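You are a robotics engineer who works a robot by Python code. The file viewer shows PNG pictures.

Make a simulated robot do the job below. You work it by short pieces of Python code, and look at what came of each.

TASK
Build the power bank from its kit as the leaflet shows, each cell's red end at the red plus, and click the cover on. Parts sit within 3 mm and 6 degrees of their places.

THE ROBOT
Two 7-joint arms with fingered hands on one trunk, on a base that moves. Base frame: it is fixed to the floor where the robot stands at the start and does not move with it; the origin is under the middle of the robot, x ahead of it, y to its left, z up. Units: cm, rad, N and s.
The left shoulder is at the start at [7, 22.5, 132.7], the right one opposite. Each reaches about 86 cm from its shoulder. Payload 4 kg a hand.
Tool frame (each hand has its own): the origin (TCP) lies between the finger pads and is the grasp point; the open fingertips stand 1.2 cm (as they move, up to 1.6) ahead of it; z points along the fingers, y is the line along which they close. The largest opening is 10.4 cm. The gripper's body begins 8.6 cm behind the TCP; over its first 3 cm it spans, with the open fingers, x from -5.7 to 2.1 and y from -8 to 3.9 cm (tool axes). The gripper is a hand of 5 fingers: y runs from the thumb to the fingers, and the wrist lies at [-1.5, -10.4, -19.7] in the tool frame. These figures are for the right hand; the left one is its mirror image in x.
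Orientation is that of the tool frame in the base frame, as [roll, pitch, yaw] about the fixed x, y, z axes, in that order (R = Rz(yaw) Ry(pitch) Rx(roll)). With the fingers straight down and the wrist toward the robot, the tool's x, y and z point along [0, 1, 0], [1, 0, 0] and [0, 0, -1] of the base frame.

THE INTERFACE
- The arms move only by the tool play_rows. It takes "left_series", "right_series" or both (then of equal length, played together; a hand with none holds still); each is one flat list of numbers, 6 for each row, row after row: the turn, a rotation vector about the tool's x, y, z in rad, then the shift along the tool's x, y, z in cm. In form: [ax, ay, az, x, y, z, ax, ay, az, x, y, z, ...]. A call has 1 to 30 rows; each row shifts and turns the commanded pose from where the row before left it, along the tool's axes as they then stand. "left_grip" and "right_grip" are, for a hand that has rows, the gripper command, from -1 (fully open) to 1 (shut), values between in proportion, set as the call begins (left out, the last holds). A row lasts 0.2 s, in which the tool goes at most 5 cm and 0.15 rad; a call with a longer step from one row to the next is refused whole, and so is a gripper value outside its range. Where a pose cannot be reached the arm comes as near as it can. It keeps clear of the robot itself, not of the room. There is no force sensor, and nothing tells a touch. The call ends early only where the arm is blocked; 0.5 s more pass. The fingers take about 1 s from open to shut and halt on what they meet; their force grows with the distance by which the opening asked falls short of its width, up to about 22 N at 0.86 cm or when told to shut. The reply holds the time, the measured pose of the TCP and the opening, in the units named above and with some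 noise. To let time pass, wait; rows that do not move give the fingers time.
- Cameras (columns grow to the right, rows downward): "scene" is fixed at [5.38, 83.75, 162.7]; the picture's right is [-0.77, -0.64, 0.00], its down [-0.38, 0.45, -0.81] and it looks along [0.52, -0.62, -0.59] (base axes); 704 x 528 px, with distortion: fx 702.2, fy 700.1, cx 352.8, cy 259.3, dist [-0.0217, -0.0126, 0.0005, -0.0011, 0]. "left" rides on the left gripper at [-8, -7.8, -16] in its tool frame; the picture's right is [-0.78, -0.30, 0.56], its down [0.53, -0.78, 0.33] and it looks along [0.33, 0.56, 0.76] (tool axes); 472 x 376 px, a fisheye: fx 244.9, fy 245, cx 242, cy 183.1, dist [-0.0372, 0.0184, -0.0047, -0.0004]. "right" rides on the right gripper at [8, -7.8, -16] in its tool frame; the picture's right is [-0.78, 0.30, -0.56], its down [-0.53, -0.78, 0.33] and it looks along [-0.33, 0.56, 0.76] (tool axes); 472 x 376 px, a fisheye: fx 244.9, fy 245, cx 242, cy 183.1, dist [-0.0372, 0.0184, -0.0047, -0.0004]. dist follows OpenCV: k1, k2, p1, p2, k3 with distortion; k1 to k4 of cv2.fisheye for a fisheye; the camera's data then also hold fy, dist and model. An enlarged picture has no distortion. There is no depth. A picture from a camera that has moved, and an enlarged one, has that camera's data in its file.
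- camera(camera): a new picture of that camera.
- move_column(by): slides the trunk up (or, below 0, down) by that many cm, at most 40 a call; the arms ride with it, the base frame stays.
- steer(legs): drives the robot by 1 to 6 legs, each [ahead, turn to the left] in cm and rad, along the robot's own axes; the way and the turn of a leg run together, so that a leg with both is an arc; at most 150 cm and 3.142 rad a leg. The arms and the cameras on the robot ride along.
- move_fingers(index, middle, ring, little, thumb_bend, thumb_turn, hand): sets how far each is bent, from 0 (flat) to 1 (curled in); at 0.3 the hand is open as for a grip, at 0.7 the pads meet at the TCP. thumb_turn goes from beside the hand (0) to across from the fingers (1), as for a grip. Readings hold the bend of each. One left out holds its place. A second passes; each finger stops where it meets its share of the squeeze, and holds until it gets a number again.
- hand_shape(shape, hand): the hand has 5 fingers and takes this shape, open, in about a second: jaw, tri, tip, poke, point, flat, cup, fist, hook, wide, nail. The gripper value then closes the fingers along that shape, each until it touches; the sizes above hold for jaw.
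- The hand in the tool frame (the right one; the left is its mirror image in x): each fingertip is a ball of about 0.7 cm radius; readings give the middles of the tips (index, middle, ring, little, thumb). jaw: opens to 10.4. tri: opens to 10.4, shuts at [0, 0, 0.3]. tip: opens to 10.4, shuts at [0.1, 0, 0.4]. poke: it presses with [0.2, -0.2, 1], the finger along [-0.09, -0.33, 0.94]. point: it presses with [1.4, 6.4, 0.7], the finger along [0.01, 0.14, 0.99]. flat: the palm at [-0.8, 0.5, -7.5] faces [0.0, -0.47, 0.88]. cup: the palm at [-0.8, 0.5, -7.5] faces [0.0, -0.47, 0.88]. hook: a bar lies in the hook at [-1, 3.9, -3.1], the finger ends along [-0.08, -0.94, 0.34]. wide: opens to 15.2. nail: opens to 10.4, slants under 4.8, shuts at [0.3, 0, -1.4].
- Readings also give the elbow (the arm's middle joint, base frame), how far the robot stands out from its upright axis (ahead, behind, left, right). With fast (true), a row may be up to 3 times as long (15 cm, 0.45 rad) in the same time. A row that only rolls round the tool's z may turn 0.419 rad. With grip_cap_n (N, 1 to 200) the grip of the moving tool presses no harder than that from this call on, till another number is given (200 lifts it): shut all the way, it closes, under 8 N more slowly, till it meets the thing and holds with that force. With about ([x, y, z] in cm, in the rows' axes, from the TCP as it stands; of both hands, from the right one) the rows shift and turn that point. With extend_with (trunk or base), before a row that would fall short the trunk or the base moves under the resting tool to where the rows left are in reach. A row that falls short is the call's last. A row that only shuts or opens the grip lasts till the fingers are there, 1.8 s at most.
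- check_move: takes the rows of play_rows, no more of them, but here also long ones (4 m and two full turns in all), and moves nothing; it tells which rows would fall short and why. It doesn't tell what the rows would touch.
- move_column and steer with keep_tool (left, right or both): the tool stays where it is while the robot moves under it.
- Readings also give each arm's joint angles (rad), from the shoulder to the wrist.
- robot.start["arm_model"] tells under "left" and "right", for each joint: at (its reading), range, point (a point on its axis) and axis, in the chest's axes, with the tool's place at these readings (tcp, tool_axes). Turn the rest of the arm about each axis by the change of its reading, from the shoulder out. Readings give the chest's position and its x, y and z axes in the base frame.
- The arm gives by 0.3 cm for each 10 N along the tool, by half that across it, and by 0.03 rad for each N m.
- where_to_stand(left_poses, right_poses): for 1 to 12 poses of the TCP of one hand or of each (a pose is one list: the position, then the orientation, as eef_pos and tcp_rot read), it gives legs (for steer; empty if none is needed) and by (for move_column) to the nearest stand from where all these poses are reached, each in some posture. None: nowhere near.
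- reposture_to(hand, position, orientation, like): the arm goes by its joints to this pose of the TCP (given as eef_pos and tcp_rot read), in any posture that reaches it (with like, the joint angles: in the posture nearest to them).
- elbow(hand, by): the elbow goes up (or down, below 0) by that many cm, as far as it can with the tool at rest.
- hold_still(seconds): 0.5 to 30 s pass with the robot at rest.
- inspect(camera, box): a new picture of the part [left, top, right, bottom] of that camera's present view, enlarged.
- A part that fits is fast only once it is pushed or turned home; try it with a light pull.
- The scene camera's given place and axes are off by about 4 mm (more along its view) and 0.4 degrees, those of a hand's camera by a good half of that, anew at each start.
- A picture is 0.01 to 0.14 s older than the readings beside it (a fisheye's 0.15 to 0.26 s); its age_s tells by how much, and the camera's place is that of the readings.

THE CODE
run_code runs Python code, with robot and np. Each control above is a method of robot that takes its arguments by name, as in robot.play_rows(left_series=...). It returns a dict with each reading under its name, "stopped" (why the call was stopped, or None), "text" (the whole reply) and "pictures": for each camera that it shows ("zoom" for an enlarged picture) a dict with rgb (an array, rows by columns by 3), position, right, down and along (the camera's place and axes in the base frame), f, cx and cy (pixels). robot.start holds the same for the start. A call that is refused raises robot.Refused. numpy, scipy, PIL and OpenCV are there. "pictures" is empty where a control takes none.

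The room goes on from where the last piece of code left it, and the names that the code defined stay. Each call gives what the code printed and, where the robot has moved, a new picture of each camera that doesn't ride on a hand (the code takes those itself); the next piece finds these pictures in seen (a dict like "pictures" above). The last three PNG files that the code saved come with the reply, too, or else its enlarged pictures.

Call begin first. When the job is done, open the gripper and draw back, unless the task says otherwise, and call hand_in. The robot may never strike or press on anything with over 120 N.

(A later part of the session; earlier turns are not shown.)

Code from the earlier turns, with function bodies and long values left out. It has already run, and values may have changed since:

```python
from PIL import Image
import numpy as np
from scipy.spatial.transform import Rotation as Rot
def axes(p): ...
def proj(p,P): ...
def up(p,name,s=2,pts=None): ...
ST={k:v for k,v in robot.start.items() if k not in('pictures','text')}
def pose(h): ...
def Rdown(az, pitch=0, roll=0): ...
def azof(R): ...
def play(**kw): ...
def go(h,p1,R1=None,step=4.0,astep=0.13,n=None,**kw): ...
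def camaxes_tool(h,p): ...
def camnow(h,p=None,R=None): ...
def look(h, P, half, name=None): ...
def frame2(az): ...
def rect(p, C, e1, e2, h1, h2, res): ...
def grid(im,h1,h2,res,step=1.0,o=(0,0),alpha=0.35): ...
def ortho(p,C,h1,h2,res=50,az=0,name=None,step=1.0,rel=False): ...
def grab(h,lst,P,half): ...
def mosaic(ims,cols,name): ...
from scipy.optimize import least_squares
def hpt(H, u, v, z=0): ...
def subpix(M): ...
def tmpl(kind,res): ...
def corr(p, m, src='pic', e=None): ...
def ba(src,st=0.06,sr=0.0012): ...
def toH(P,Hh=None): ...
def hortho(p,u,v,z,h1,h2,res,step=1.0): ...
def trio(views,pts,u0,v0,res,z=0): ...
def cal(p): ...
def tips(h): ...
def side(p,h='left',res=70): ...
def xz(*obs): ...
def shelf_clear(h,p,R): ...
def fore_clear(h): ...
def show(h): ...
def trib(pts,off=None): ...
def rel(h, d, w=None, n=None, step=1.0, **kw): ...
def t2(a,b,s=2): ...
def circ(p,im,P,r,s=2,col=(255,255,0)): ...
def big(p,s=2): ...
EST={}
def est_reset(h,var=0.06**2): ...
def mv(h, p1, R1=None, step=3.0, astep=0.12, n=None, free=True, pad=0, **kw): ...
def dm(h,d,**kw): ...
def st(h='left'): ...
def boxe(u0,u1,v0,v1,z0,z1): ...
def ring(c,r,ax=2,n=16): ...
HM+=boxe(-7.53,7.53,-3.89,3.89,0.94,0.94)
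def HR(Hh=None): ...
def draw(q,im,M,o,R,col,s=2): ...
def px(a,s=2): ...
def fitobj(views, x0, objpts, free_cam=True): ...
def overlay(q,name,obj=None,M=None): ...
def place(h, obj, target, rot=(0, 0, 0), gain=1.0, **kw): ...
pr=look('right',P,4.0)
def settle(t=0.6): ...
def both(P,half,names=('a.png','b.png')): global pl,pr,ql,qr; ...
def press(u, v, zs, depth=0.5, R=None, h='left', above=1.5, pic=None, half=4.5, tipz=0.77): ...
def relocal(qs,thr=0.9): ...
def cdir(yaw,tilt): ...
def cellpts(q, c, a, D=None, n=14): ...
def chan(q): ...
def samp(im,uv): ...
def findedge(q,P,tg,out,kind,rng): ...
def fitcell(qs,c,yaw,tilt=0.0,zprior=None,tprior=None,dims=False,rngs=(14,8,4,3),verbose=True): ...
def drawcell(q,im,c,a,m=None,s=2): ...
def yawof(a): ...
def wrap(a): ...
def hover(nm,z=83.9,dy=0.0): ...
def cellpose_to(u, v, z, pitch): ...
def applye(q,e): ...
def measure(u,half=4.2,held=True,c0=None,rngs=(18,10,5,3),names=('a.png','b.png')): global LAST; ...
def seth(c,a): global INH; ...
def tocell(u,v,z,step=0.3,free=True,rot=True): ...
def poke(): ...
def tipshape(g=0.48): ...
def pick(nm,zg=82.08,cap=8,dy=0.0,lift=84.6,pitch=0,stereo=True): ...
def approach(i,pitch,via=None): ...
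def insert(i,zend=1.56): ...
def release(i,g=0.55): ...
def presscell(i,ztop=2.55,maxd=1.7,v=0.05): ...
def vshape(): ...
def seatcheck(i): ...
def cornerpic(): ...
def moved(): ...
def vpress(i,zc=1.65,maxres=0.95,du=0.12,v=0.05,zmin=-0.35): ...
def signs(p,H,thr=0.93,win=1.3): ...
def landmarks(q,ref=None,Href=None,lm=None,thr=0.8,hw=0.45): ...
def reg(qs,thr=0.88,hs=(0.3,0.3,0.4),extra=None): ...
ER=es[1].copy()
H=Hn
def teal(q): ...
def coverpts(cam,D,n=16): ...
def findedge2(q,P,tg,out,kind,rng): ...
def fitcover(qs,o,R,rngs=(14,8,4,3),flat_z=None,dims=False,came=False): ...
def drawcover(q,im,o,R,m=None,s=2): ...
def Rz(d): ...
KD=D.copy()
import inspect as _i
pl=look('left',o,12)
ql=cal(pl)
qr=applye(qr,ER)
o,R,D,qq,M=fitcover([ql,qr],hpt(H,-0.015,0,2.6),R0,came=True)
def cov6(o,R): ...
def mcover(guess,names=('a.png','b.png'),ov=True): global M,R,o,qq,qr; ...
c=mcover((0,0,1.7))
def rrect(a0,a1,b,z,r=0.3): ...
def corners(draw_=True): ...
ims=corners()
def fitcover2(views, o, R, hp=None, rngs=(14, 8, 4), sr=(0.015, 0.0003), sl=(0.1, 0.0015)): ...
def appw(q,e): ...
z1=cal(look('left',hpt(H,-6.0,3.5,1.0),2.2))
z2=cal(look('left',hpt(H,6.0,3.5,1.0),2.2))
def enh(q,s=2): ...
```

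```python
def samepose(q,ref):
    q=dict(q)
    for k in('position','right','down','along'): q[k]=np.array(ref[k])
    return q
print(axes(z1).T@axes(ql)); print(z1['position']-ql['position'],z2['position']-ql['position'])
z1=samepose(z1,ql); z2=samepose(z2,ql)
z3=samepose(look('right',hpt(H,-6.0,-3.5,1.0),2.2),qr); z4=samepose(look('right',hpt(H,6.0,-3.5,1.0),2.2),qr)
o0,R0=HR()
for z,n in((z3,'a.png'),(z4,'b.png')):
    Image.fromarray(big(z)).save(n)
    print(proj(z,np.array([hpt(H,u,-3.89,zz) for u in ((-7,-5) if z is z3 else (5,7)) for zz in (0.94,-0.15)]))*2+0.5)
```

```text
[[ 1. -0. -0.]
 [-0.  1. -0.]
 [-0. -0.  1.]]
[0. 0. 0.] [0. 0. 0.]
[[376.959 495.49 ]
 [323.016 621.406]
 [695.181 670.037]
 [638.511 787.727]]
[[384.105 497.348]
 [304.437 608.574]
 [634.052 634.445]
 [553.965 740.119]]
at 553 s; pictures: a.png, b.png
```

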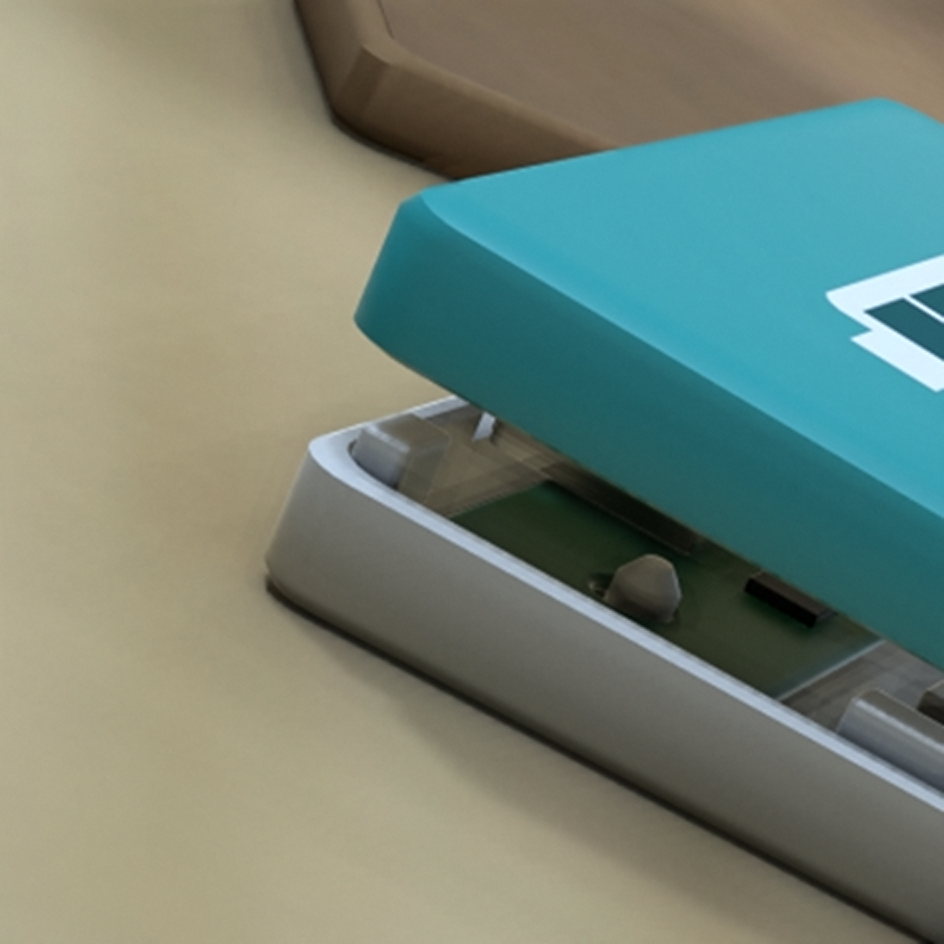

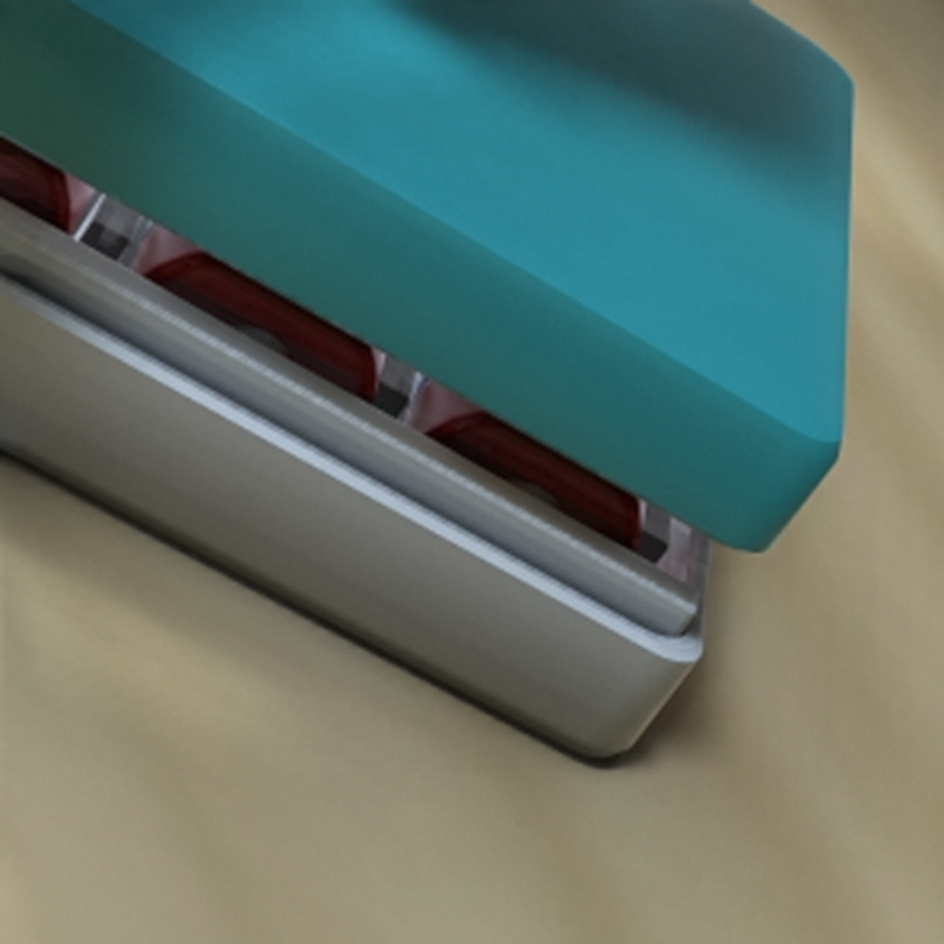

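```python
def hedges(q,k,side,us,rng=14):
    out=[]
    for u in us:
        P=(u,side*3.89,0.94); uv=proj(q,np.array([hpt(H,*P),hpt(H,u+0.05,side*3.89,0.94),hpt(H,u,side*3.94,0.89)]))
        if not(20<uv[0,0]<450 and 20<uv[0,1]<450): continue
        t=uv[1]-uv[0]; t/=np.linalg.norm(t); n=np.array([-t[1],t[0]]); n*=np.sign(n@(uv[2]-uv[0]))
        s=np.arange(-rng,rng+.01,0.5); pr_=np.mean([samp(chan(q)['rgb'],uv[0]+a*t+s[:,None]*n) for a in range(-6,7,2)],0)
        b=pr_[:,2]-0.8*pr_[:,0]; g=b[:-4]-b[4:]; i=np.argmax(g)
        out.append((q,k,P,(1,0,0),uv[0]+s[i+2]*n)); print('  %d u %.1f off %.1f g %.0f'%(k,u,s[i+2],g[i]),end=';')
    print(); return out
def mcover2(guess,show_=True):
    global o,R,z1,z2,z3,z4,qr,eL,eR
    both(hpt(H,0,0,1.5),9.5,None); qr=applye(qr,ER); o0,R0=HR()
    z1,z2=[samepose(look('left',hpt(H,u,3.5,1.0),2.2),ql) for u in(-6,6)]
    z3,z4=[samepose(look('right',hpt(H,u,-3.5,1.0),2.2),qr) for u in(-6,6)]
    hp=hedges(z1,0,1,(-6.8,-6,-5.2,-4.5))+hedges(z2,0,1,(5.0,5.7,6.4,7.0))+hedges(z3,1,-1,(-6.8,-6,-5.2,-4.5),8)+hedges(z4,1,-1,(4.5,5.2,6,6.8),8)
    o,R,eL,eR=fitcover2([(ql,0),(qr,1)],hpt(H,*guess),R0,hp,sr=(0.04,0.0005))
    ims=[]
    for z,e in((z1,eL),(z2,eL),(z3,eR),(z4,eR)):
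        q=appw(z,e); im=enh(q) if z is z2 else big(q)
        if show_:
            draw(q,im,rrect(-7.58,7.55,3.89,0.94,0.4),o0,R0,(255,255,0)); draw(q,im,rrect(-KD[0],KD[0],KD[1],0,0.4),o,R,(255,0,255))
        ims.append(im)
    Image.fromarray(np.vstack([np.hstack(ims[:2]),np.hstack(ims[2:])])).resize((1400,1400)).save('a.png')
    return cov6(o,R)
c=mcover2((0,0.05,1.85))
```

```text
0 u -6.8 off 8.0 g 9;  0 u -6.0 off 8.0 g 10;  0 u -5.2 off 7.5 g 11;  0 u -4.5 off 7.5 g 10;
  0 u 5.0 off 5.5 g 10;  0 u 5.7 off 5.5 g 11;  0 u 6.4 off 5.5 g 12;  0 u 7.0 off 5.5 g 11;
  1 u -6.8 off 2.5 g 29;  1 u -6.0 off 2.0 g 28;  1 u -5.2 off 2.0 g 28;  1 u -4.5 off 2.0 g 28;
  1 u 4.5 off 3.0 g 23;  1 u 5.2 off 3.0 g 23;  1 u 6.0 off 3.0 g 22;  1 u 6.8 off 3.5 g 21;
cover in H [-0.017  0.061  1.93 ] [ 0.172  0.602 -1.222] camL [-0.041  0.019  0.251 -0.     0.001  0.001] camR [-0.029 -0.132  0.105  0.    -0.     0.   ] n [36, 54] med px 0.17
at 553 s; pictures: scene, a.png
```

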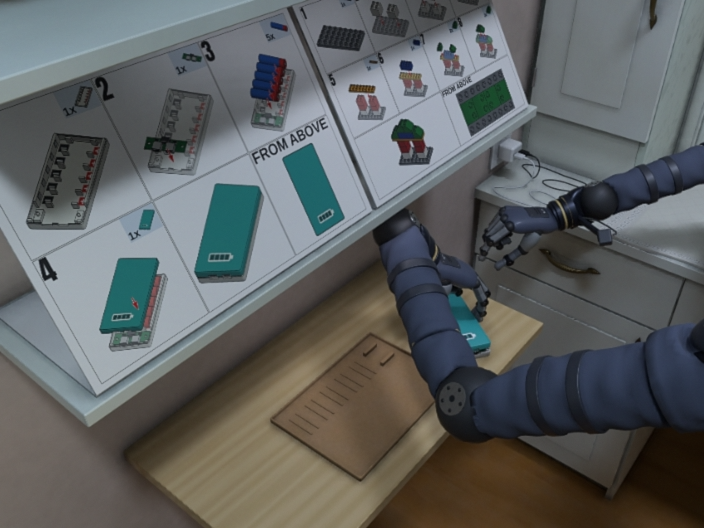

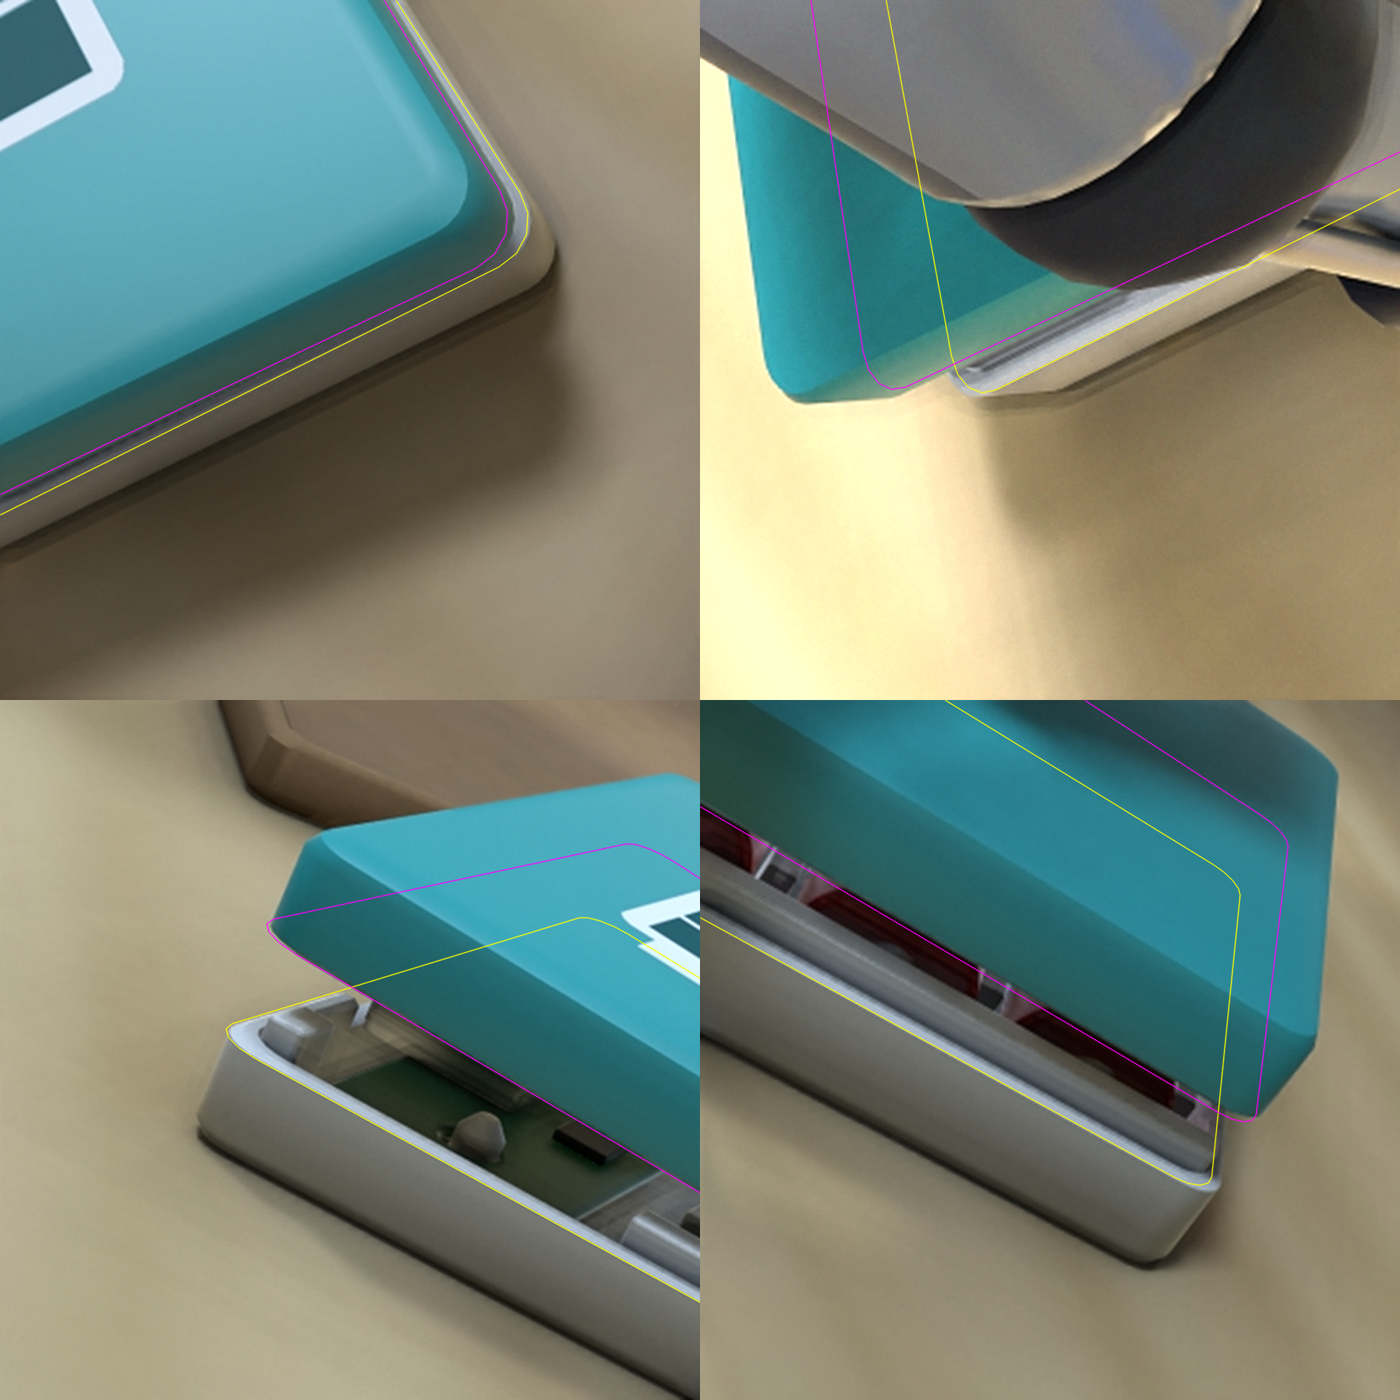

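```python
print(ST['left_fingertips'],ST['left_width']); show('left')
c=mcover2((0,0.05,1.9)); print(ST['left_fingertips'],ST['left_width']); show('left')
```

```text
[[-0.8, 4.43, 0.48], [0.77, 4.5, 0.41], [2.47, -0.47, -6.61], [3.79, -0.53, -7.01], [0.22, -4.49, 0.28]] 7.36
left [51.53  3.42 83.27] az -122.26 z [-0.001 -0.013 -1.   ] w 7.36 elbow [33.62, 28.16, 96.41] q [0.887, 0.22, -0.745, 1.264, 1.374, -1.74, -1.36] clr 3.0 3.8 t 553.3
  0 u -6.8 off -8.5 g 10;  0 u -6.0 off -9.0 g 10;  0 u -5.2 off 7.5 g 10;  0 u -4.5 off 7.5 g 10;
  0 u 5.0 off 6.0 g 11;  0 u 5.7 off 5.5 g 12;  0 u 6.4 off 5.5 g 12;  0 u 7.0 off 5.5 g 12;
  1 u -6.8 off 2.5 g 29;  1 u -6.0 off 2.5 g 29;  1 u -5.2 off 2.5 g 28;  1 u -4.5 off 2.5 g 29;
  1 u 4.5 off 3.5 g 23;  1 u 5.2 off 3.5 g 22;  1 u 6.0 off 3.5 g 22;  1 u 6.8 off 3.5 g 21;
cover in H [-0.085  0.061  1.937] [ 0.371  0.729 -0.504] camL [ 0.013  0.069  0.292 -0.     0.001 -0.003] camR [-0.032 -0.121  0.104 -0.    -0.     0.   ] n [37, 55] med px 0.20
[[-0.8, 4.43, 0.48], [0.77, 4.5, 0.41], [2.47, -0.47, -6.61], [3.79, -0.53, -7.01], [-0.01, -4.54, 0.17]] 7.26
left [51.53  3.42 83.27] az -122.26 z [-0.001 -0.013 -1.   ] w 7.26 elbow [33.62, 28.16, 96.41] q [0.887, 0.22, -0.745, 1.264, 1.374, -1.74, -1.36] clr 3.0 3.8 t 553.9
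at 554 s; pictures: scene, a.png
```

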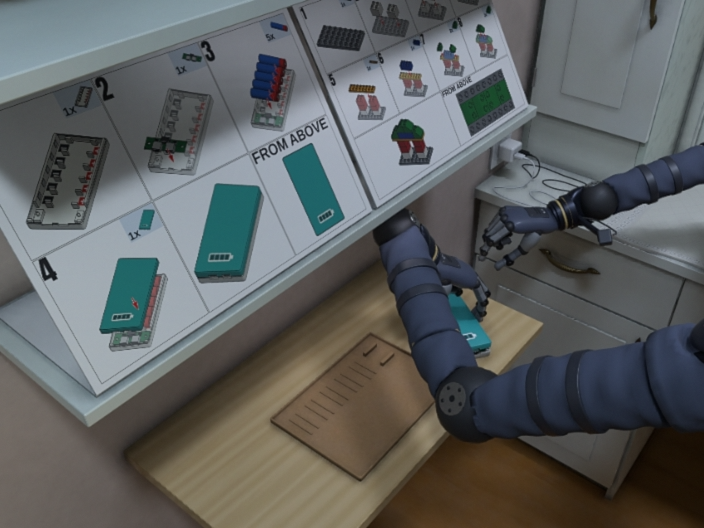

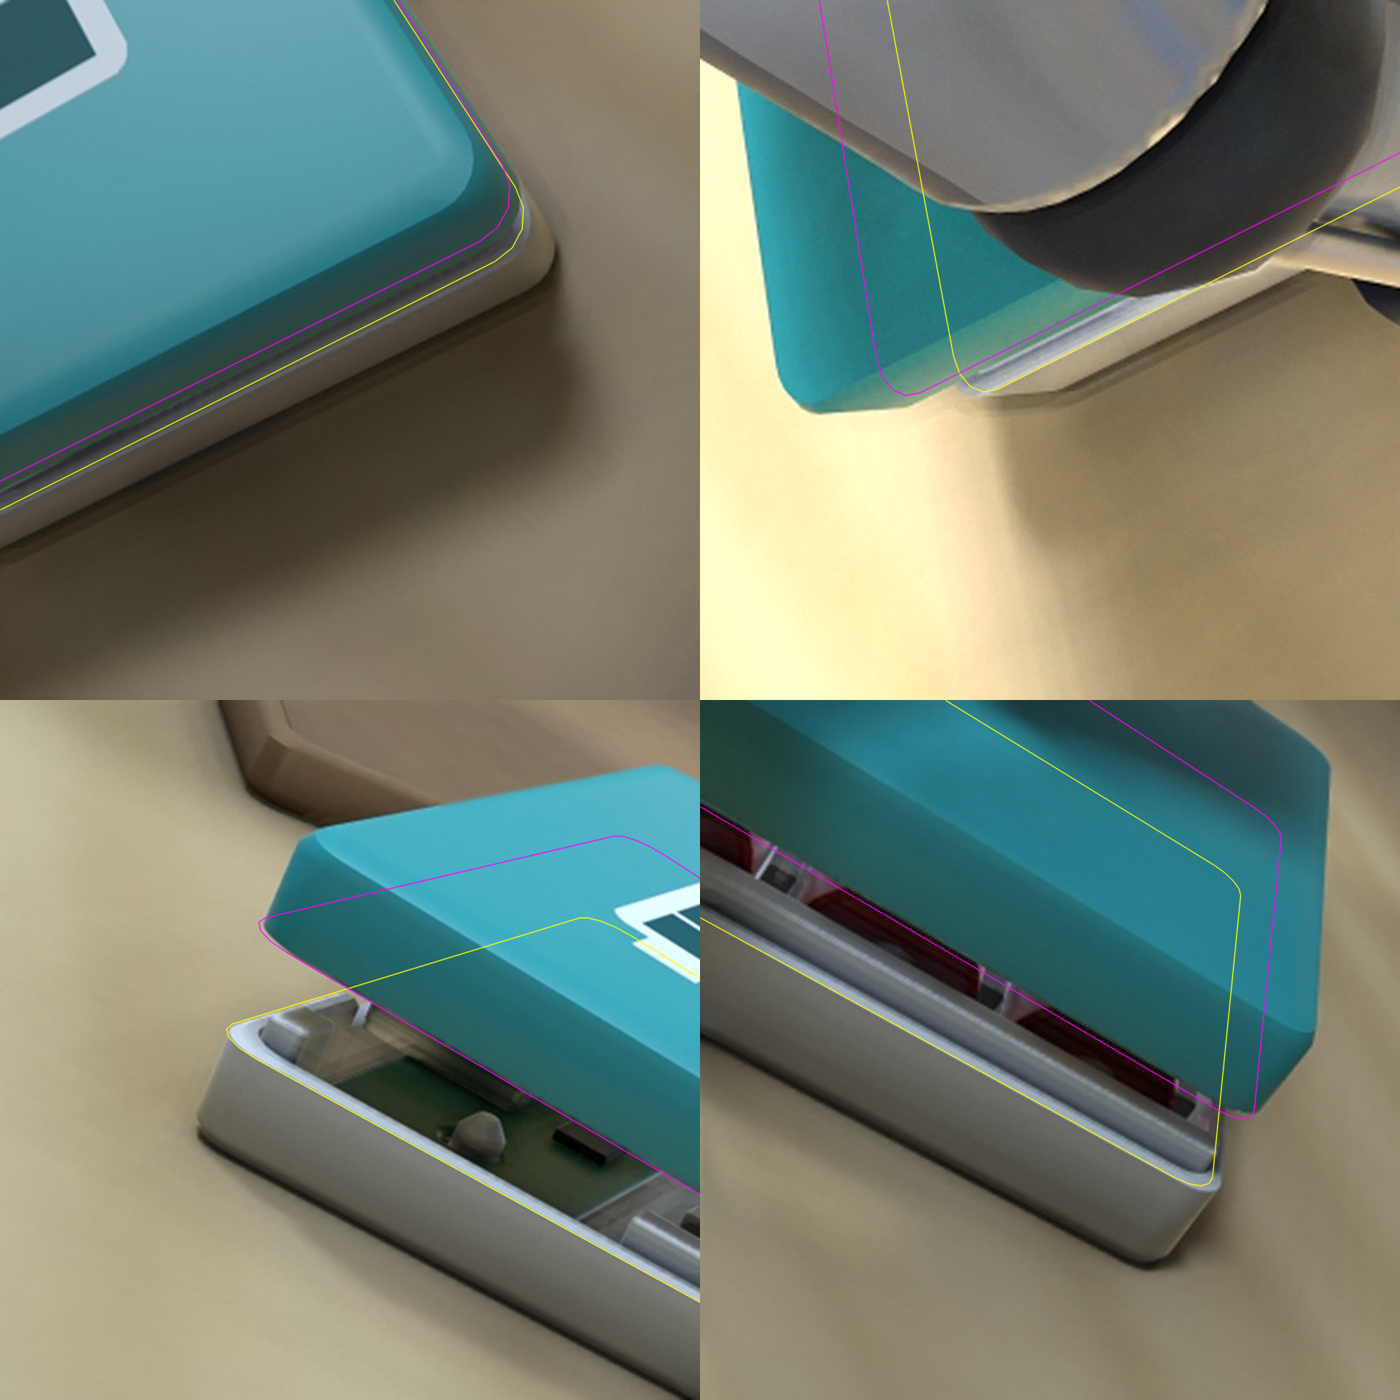

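```python
c2=c.copy(); c2[0]=-0.06; c2[3:]=np.radians([0.3,0.6,-0.4])
place('left',c2,(-0.015,0,1.2),step=0.3,astep=0.02); show('left'); print(ST['left_fingertips'],EST['left']['res'])
c=mcover2((0,0.0,1.25)); print(ST['left_fingertips'],ST['left_width'])
```

```text
left [51.67  3.25 82.71] az -121.81 z [ 0.005 -0.018 -1.   ] w 7.26 elbow [32.79, 28.6, 95.61] q [0.871, 0.222, -0.745, 1.262, 1.365, -1.719, -1.368] clr 3.6 4.4 t 554.9
[[-0.8, 4.43, 0.48], [0.77, 4.5, 0.41], [2.47, -0.47, -6.61], [3.79, -0.53, -7.01], [-0.01, -4.54, 0.17]] [ 0.158 -0.024  0.203]
  0 u -6.8 off 12.5 g 10;  0 u -6.0 off 12.0 g 9;  0 u -5.2 off 12.0 g 9;  0 u -4.5 off 11.0 g 8;
  0 u 5.0 off 12.5 g 1;  0 u 5.7 off 10.5 g 8;  0 u 6.4 off 10.0 g 7;  0 u 7.0 off 10.0 g 5;
  1 u -6.8 off 2.5 g 30;  1 u -6.0 off 2.5 g 31;  1 u -5.2 off 2.5 g 31;  1 u -4.5 off 2.5 g 31;
  1 u 4.5 off 3.0 g 24;  1 u 5.2 off 3.0 g 23;  1 u 6.0 off 3.0 g 23;  1 u 6.8 off 3.0 g 23;
cover in H [-0.033  0.034  1.146] [ 0.17  -0.176  0.303] camL [-0.097 -0.031  0.154  0.     0.001  0.   ] camR [-0.027 -0.136  0.108 -0.    -0.    -0.   ] n [37, 57] med px 0.18
[[-0.8, 4.43, 0.48], [0.77, 4.5, 0.41], [2.47, -0.47, -6.61], [3.79, -0.53, -7.01], [-0.01, -4.54, 0.17]] 7.26
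at 556 s; pictures: scene, a.png
```

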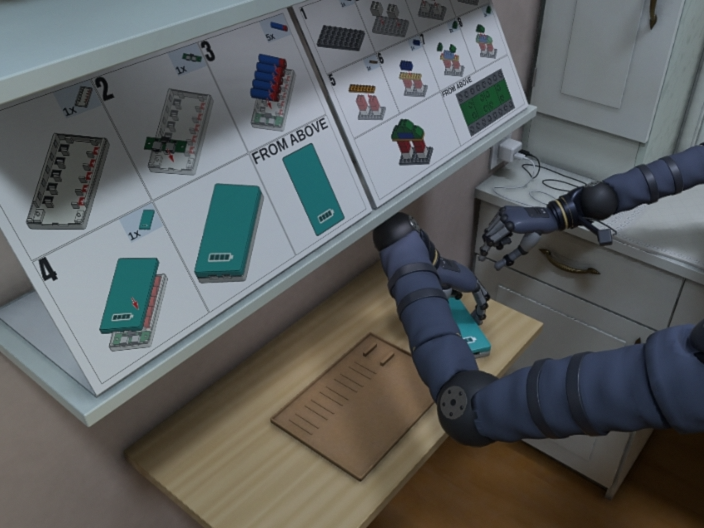

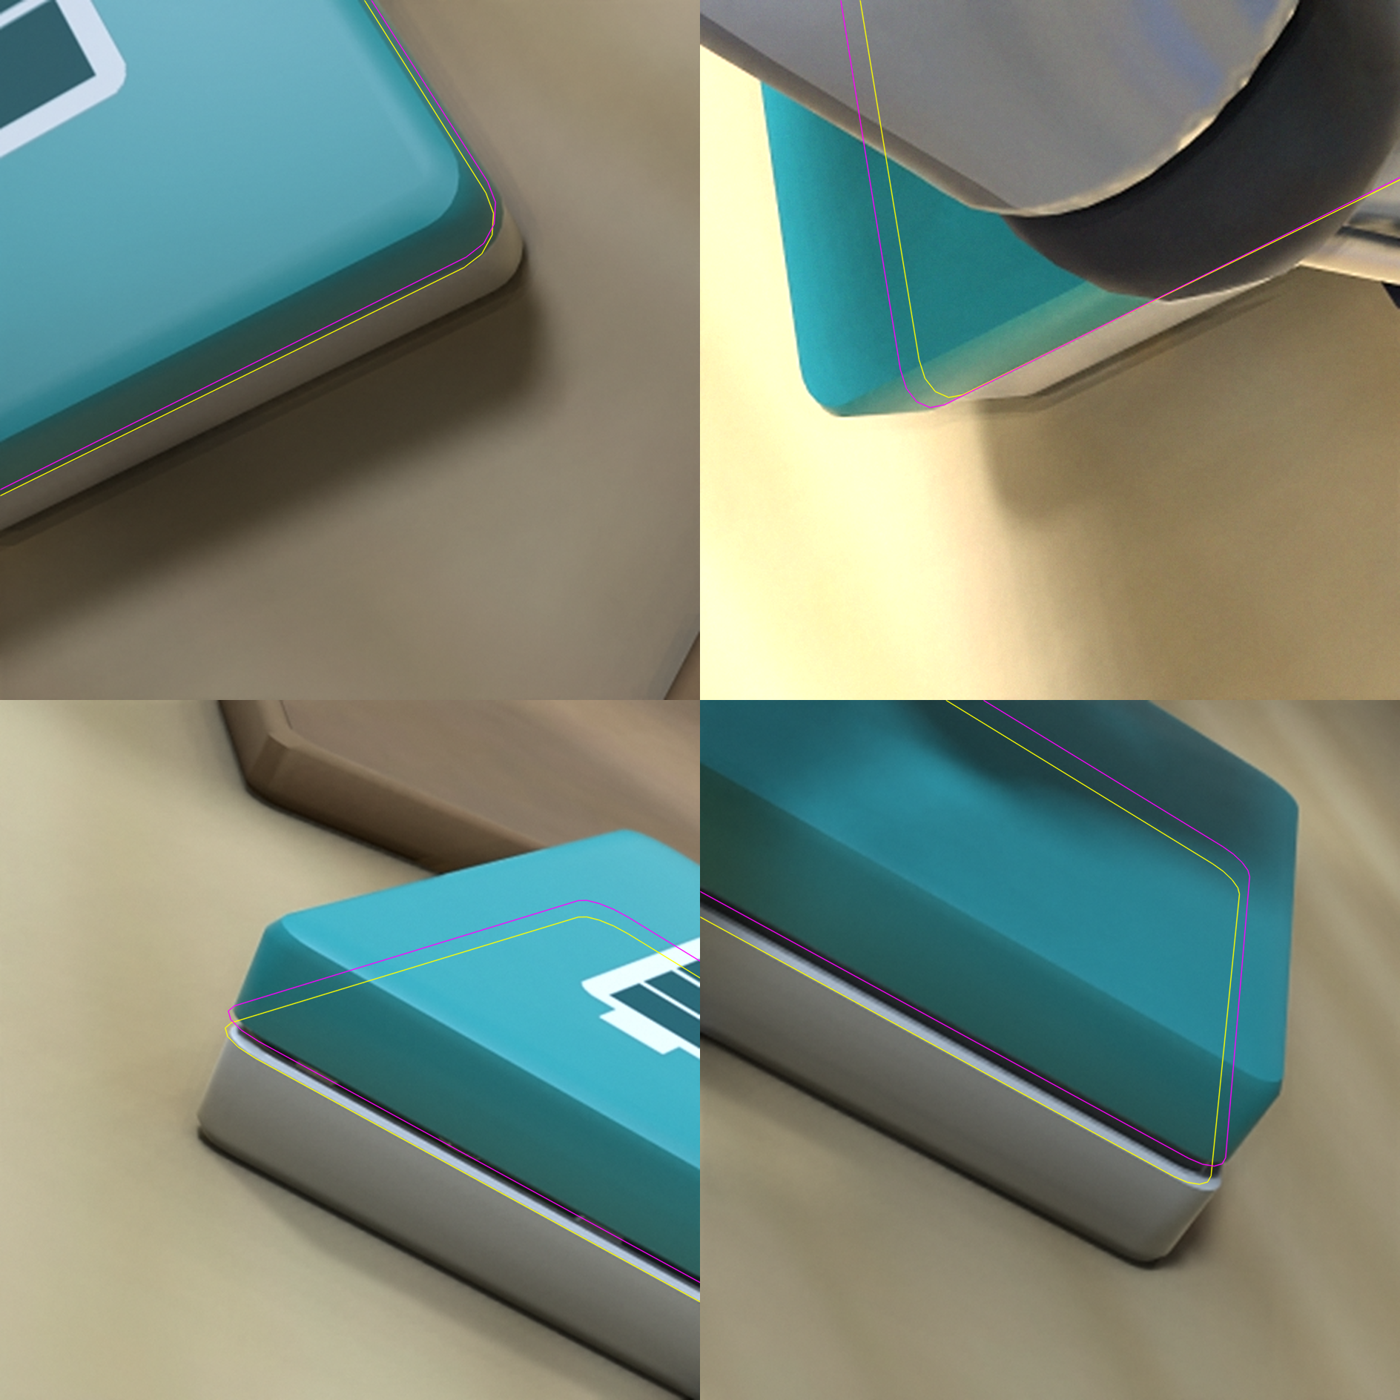

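```python
E=EST['left']; o0,R0=HR()
mv('left',E['p']+R0@np.array([0.01,-0.02,-0.3]),step=0.12,free=False,pad=1); print(E['res'],ST['left_fingertips'],ST['left_width'])
c=mcover2((0,0.0,1.0),show_=False); print(pose('left')[0]-E['p'],ST['left_fingertips'],ST['left_width'])
```

```text
[0.06  0.044 0.162] [[-0.8, 4.43, 0.48], [0.77, 4.5, 0.41], [2.47, -0.47, -6.61], [3.79, -0.53, -7.01], [-0.01, -4.54, 0.17]] 7.49
  0 u -6.8 off 8.5 g 13;  0 u -6.0 off 8.5 g 12;  0 u -5.2 off 8.5 g 11;  0 u -4.5 off 8.0 g 10;
  0 u 5.0 off 8.0 g 9;  0 u 5.7 off 7.5 g 8;  0 u 6.4 off 8.0 g 7;  0 u 7.0 off 8.5 g 6;
  1 u -6.8 off -4.0 g 21;  1 u -6.0 off -4.0 g 20;  1 u -5.2 off -4.0 g 19;  1 u -4.5 off 2.5 g 19;
  1 u 4.5 off 2.5 g 24;  1 u 5.2 off 2.5 g 24;  1 u 6.0 off 2.5 g 23;  1 u 6.8 off 2.5 g 23;
cover in H [ 0.054 -0.06   1.038] [-0.204  0.064  0.402] camL [ 0.006 -0.033  0.18  -0.     0.002 -0.   ] camR [-0.054 -0.248  0.134 -0.    -0.001  0.   ] n [35, 55] med px 0.27
[0.06  0.044 0.162] [[-0.8, 4.43, 0.48], [0.77, 4.5, 0.41], [2.47, -0.47, -6.61], [3.79, -0.53, -7.01], [-0.01, -4.54, 0.17]] 7.49
at 557 s; pictures: scene, a.png
```

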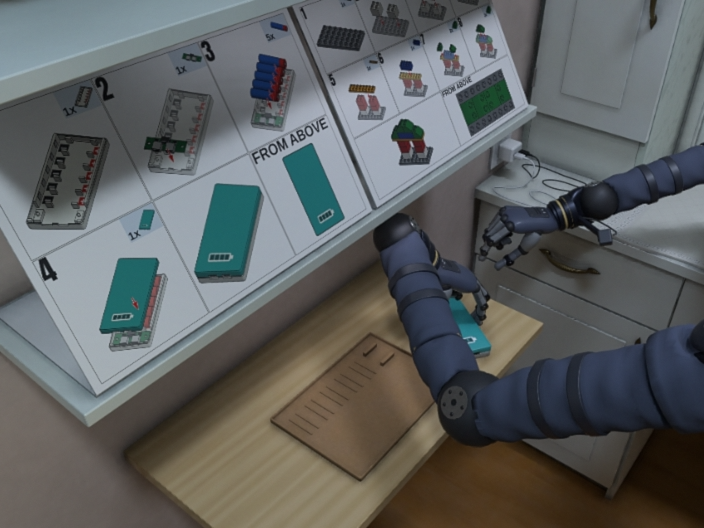

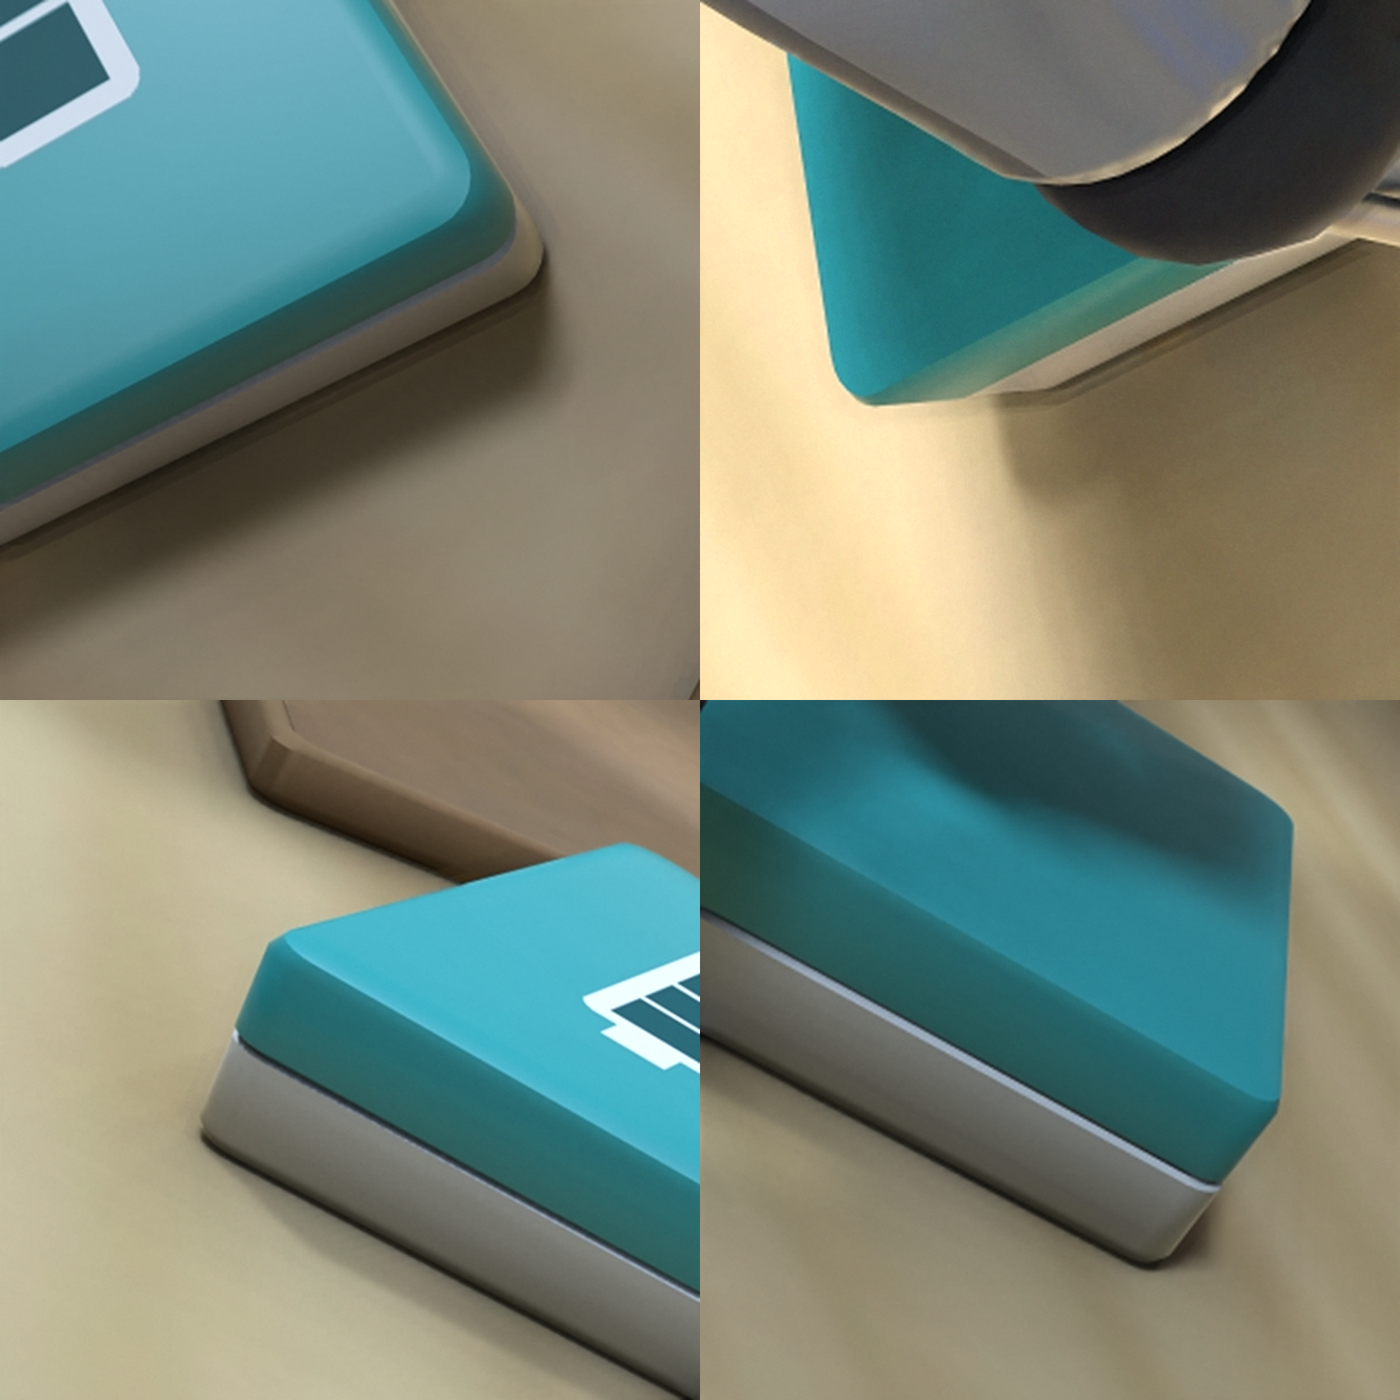

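```python
E=EST['left']
mv('left',E['p']+[0,0,0.08],step=0.1,free=False)
play(left_series=[0]*18,left_grip=-0.85); print(ST['left_width'],ST['left_fingertips'])
dm('left',[0,0,1.8],step=0.6,pad=1); show('left')
c=mcover2((0,0.0,1.0),show_=False); up(pl,'b.png')
```

```text
9.52 [[-0.84, 5.5, 0.42], [0.79, 5.51, 0.39], [2.49, -0.71, -5.59], [3.64, -0.83, -6.24], [0.03, -5.53, 0.23]]
left [51.55  3.24 84.05] az -121.75 z [ 0.006 -0.02  -1.   ] w 9.52 elbow [33.04, 28.39, 96.14] q [0.887, 0.223, -0.737, 1.285, 1.375, -1.74, -1.34] clr 2.3 3.1 t 559.9
  0 u -6.8 off 5.5 g 11;  0 u -6.0 off 5.0 g 11;  0 u -5.2 off 5.0 g 11;  0 u -4.5 off 5.0 g 10;
  0 u 5.0 off 3.0 g 8;  0 u 5.7 off 3.0 g 8;  0 u 6.4 off 3.0 g 7;  0 u 7.0 off 3.5 g 7;
  1 u -6.8 off 2.5 g 18;  1 u -6.0 off 2.5 g 19;  1 u -5.2 off 2.5 g 22;  1 u -4.5 off 2.5 g 23;
  1 u 4.5 off 2.5 g 27;  1 u 5.2 off 2.5 g 26;  1 u 6.0 off 2.5 g 25;  1 u 6.8 off 2.5 g 24;
cover in H [ 0.049 -0.031  1.046] [-0.303  0.134  0.245] camL [-0.023  0.034  0.239 -0.     0.002  0.001] camR [-0.034 -0.222  0.141  0.    -0.    -0.   ] n [40, 59] med px 0.18
at 561 s; pictures: scene, a.png, b.png
```

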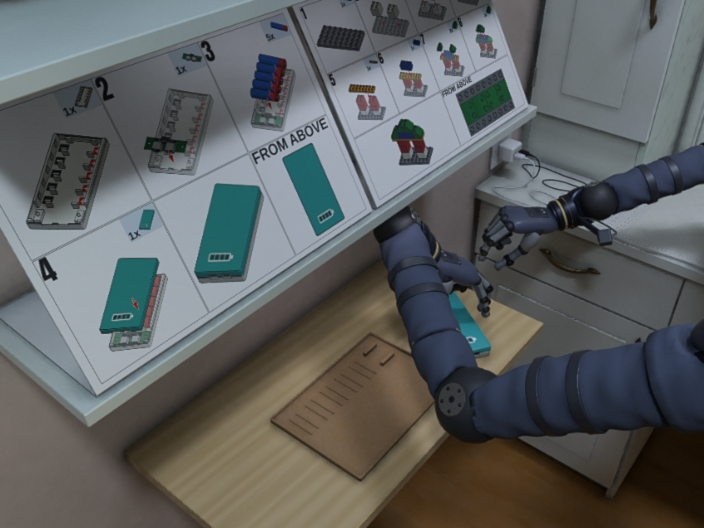

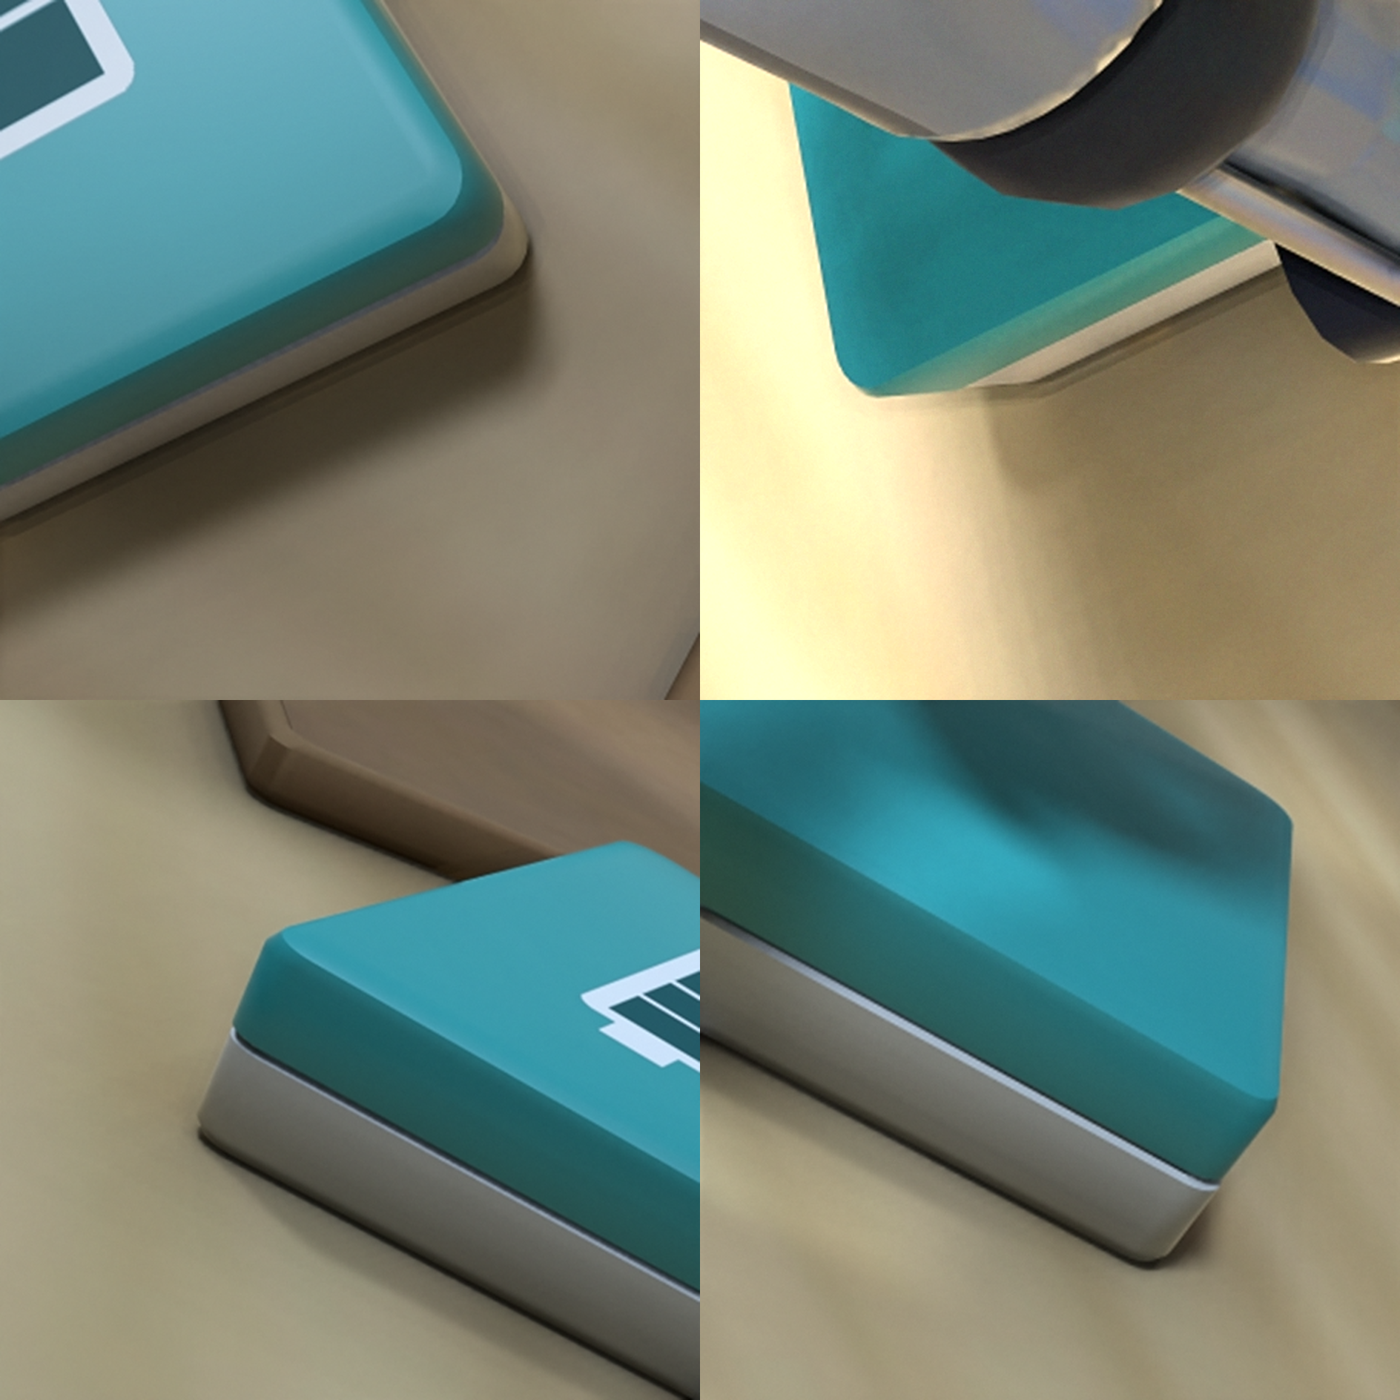

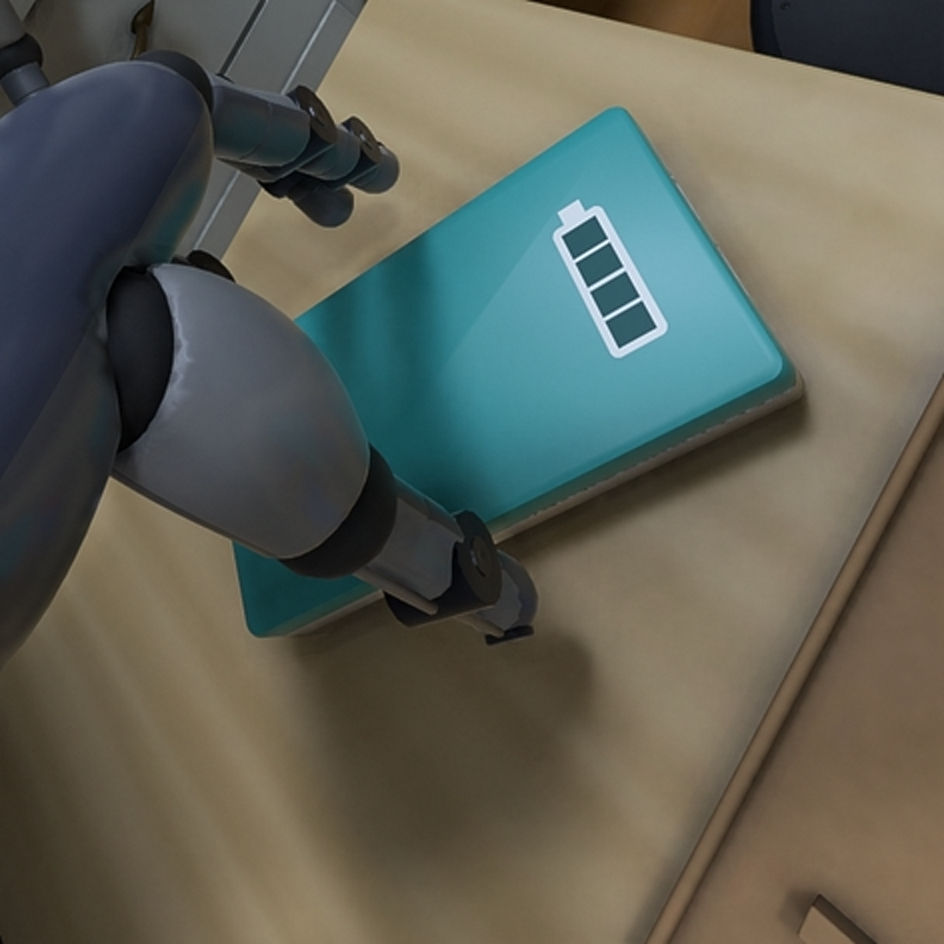

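```python
dm('left',[0,0,0.7],step=0.6)
for p_,az in(([51.0,4.5,84.8],-95),([50.5,4.5,84.9],-65),([50.5,4.0,86.0],-32.4)):
    r=mv('left',p_,Rdown(az),step=2,astep=0.1); show('left')
    if r.get('stopped') or fore_clear('left')<1: print('STOP');break
```

```text
left [50.82  4.52 84.87] az -95.16 z [-0.001 -0.002 -1.   ] w 9.52 elbow [30.14, 31.86, 93.72] q [0.756, 0.326, -0.653, 1.562, 1.244, -1.581, -0.871] clr 1.4 2.6 t 562.7
left [50.56  4.5  84.86] az -65.08 z [ 0.    -0.003 -1.   ] w 9.52 elbow [26.47, 33.26, 90.76] q [0.62, 0.363, -0.618, 1.81, 0.929, -1.456, -0.323] clr 3.0 5.4 t 564.4
left [50.71  4.   86.01] az -32.13 z [-0.003  0.003 -1.   ] w 9.52 elbow [25.25, 30.36, 89.29] q [0.553, 0.278, -0.639, 1.972, 0.464, -1.573, 0.267] clr 6.3 8.3 t 566.0
at 566 s; pictures: scene
```

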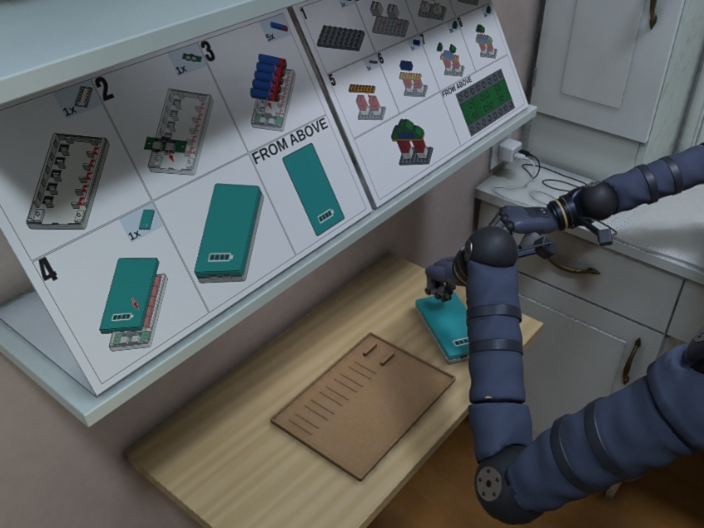

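```python
dm('left',[0,0,1.0]); poke(); print(ST['left_fingertips'])
def seam(name,us=(-6,6),half=2.2):
    zs=[look('right',hpt(H,u,-3.5,1.0),half) for u in us]
    im=np.hstack([big(z) for z in zs]); Image.fromarray(im).resize((750*len(us),750)).save(name); return zs
settle(); SEAM0=seam('a.png')
def press2(u,v,zs,depths,R=None,h='left',above=1.2,tipz=0.77,name='b.png'):
    R=Rdown(H[2]) if R is None else R
    f=np.array(ST[h+'_fingertips'][0]); off=R@f+np.array([0,0,-tipz])
    C=hpt(H,u,v,zs)-off
    mv(h,C+[0,0,above],R,step=1.5,pad=1); mv(h,C+[0,0,0.4],R,step=0.6,pad=1)
    for d in depths:
        r=mv(h,C-[0,0,d],R,step=0.15,free=False,pad=1)
        print('  d %.2f'%d,'res',toH(pose(h)[0])-toH(C-[0,0,d]),'idx',ST[h+'_fingertips'][0])
        if r.get('stopped'): print(r['stopped']); break
    settle(); zs_=seam(name)
    mv(h,C+[0,0,above],R,step=0.4,pad=1,free=False); est_reset(h)
    return zs_
SEAM1=press2(0,0,2.19,[0,0.25,0.5,0.75,1.0])
settle(); SEAM2=seam('c.png')
```

```text
est [50.574  4.004 87.035] az -32.19 res [-0.184  0.01   0.063] rot [-3.138, -0.002, 1.008] w 0.0 idx [-0.22 -0.02  0.28] th [-0.73 -0.29 -4.13]
[[-0.22, -0.02, 0.28], [0.92, -0.49, -4.75], [2.49, -0.74, -5.47], [3.7, -0.88, -6.33], [-0.73, -0.29, -4.13]]
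  d 0.00 res [-0.024  0.078  0.067] idx [-0.22, -0.02, 0.28]
  d 0.25 res [-0.018  0.011  0.177] idx [-0.09, 0.0, 0.31]
  d 0.50 res [0.018 0.01  0.437] idx [-0.09, 0.0, 0.31]
  d 0.75 res [0.154 0.132 0.707] idx [-0.09, 0.0, 0.31]
  d 1.00 res [0.165 0.115 0.927] idx [-0.24, -0.09, 0.28]
at 578 s; pictures: scene, a.png, b.png, c.png
```

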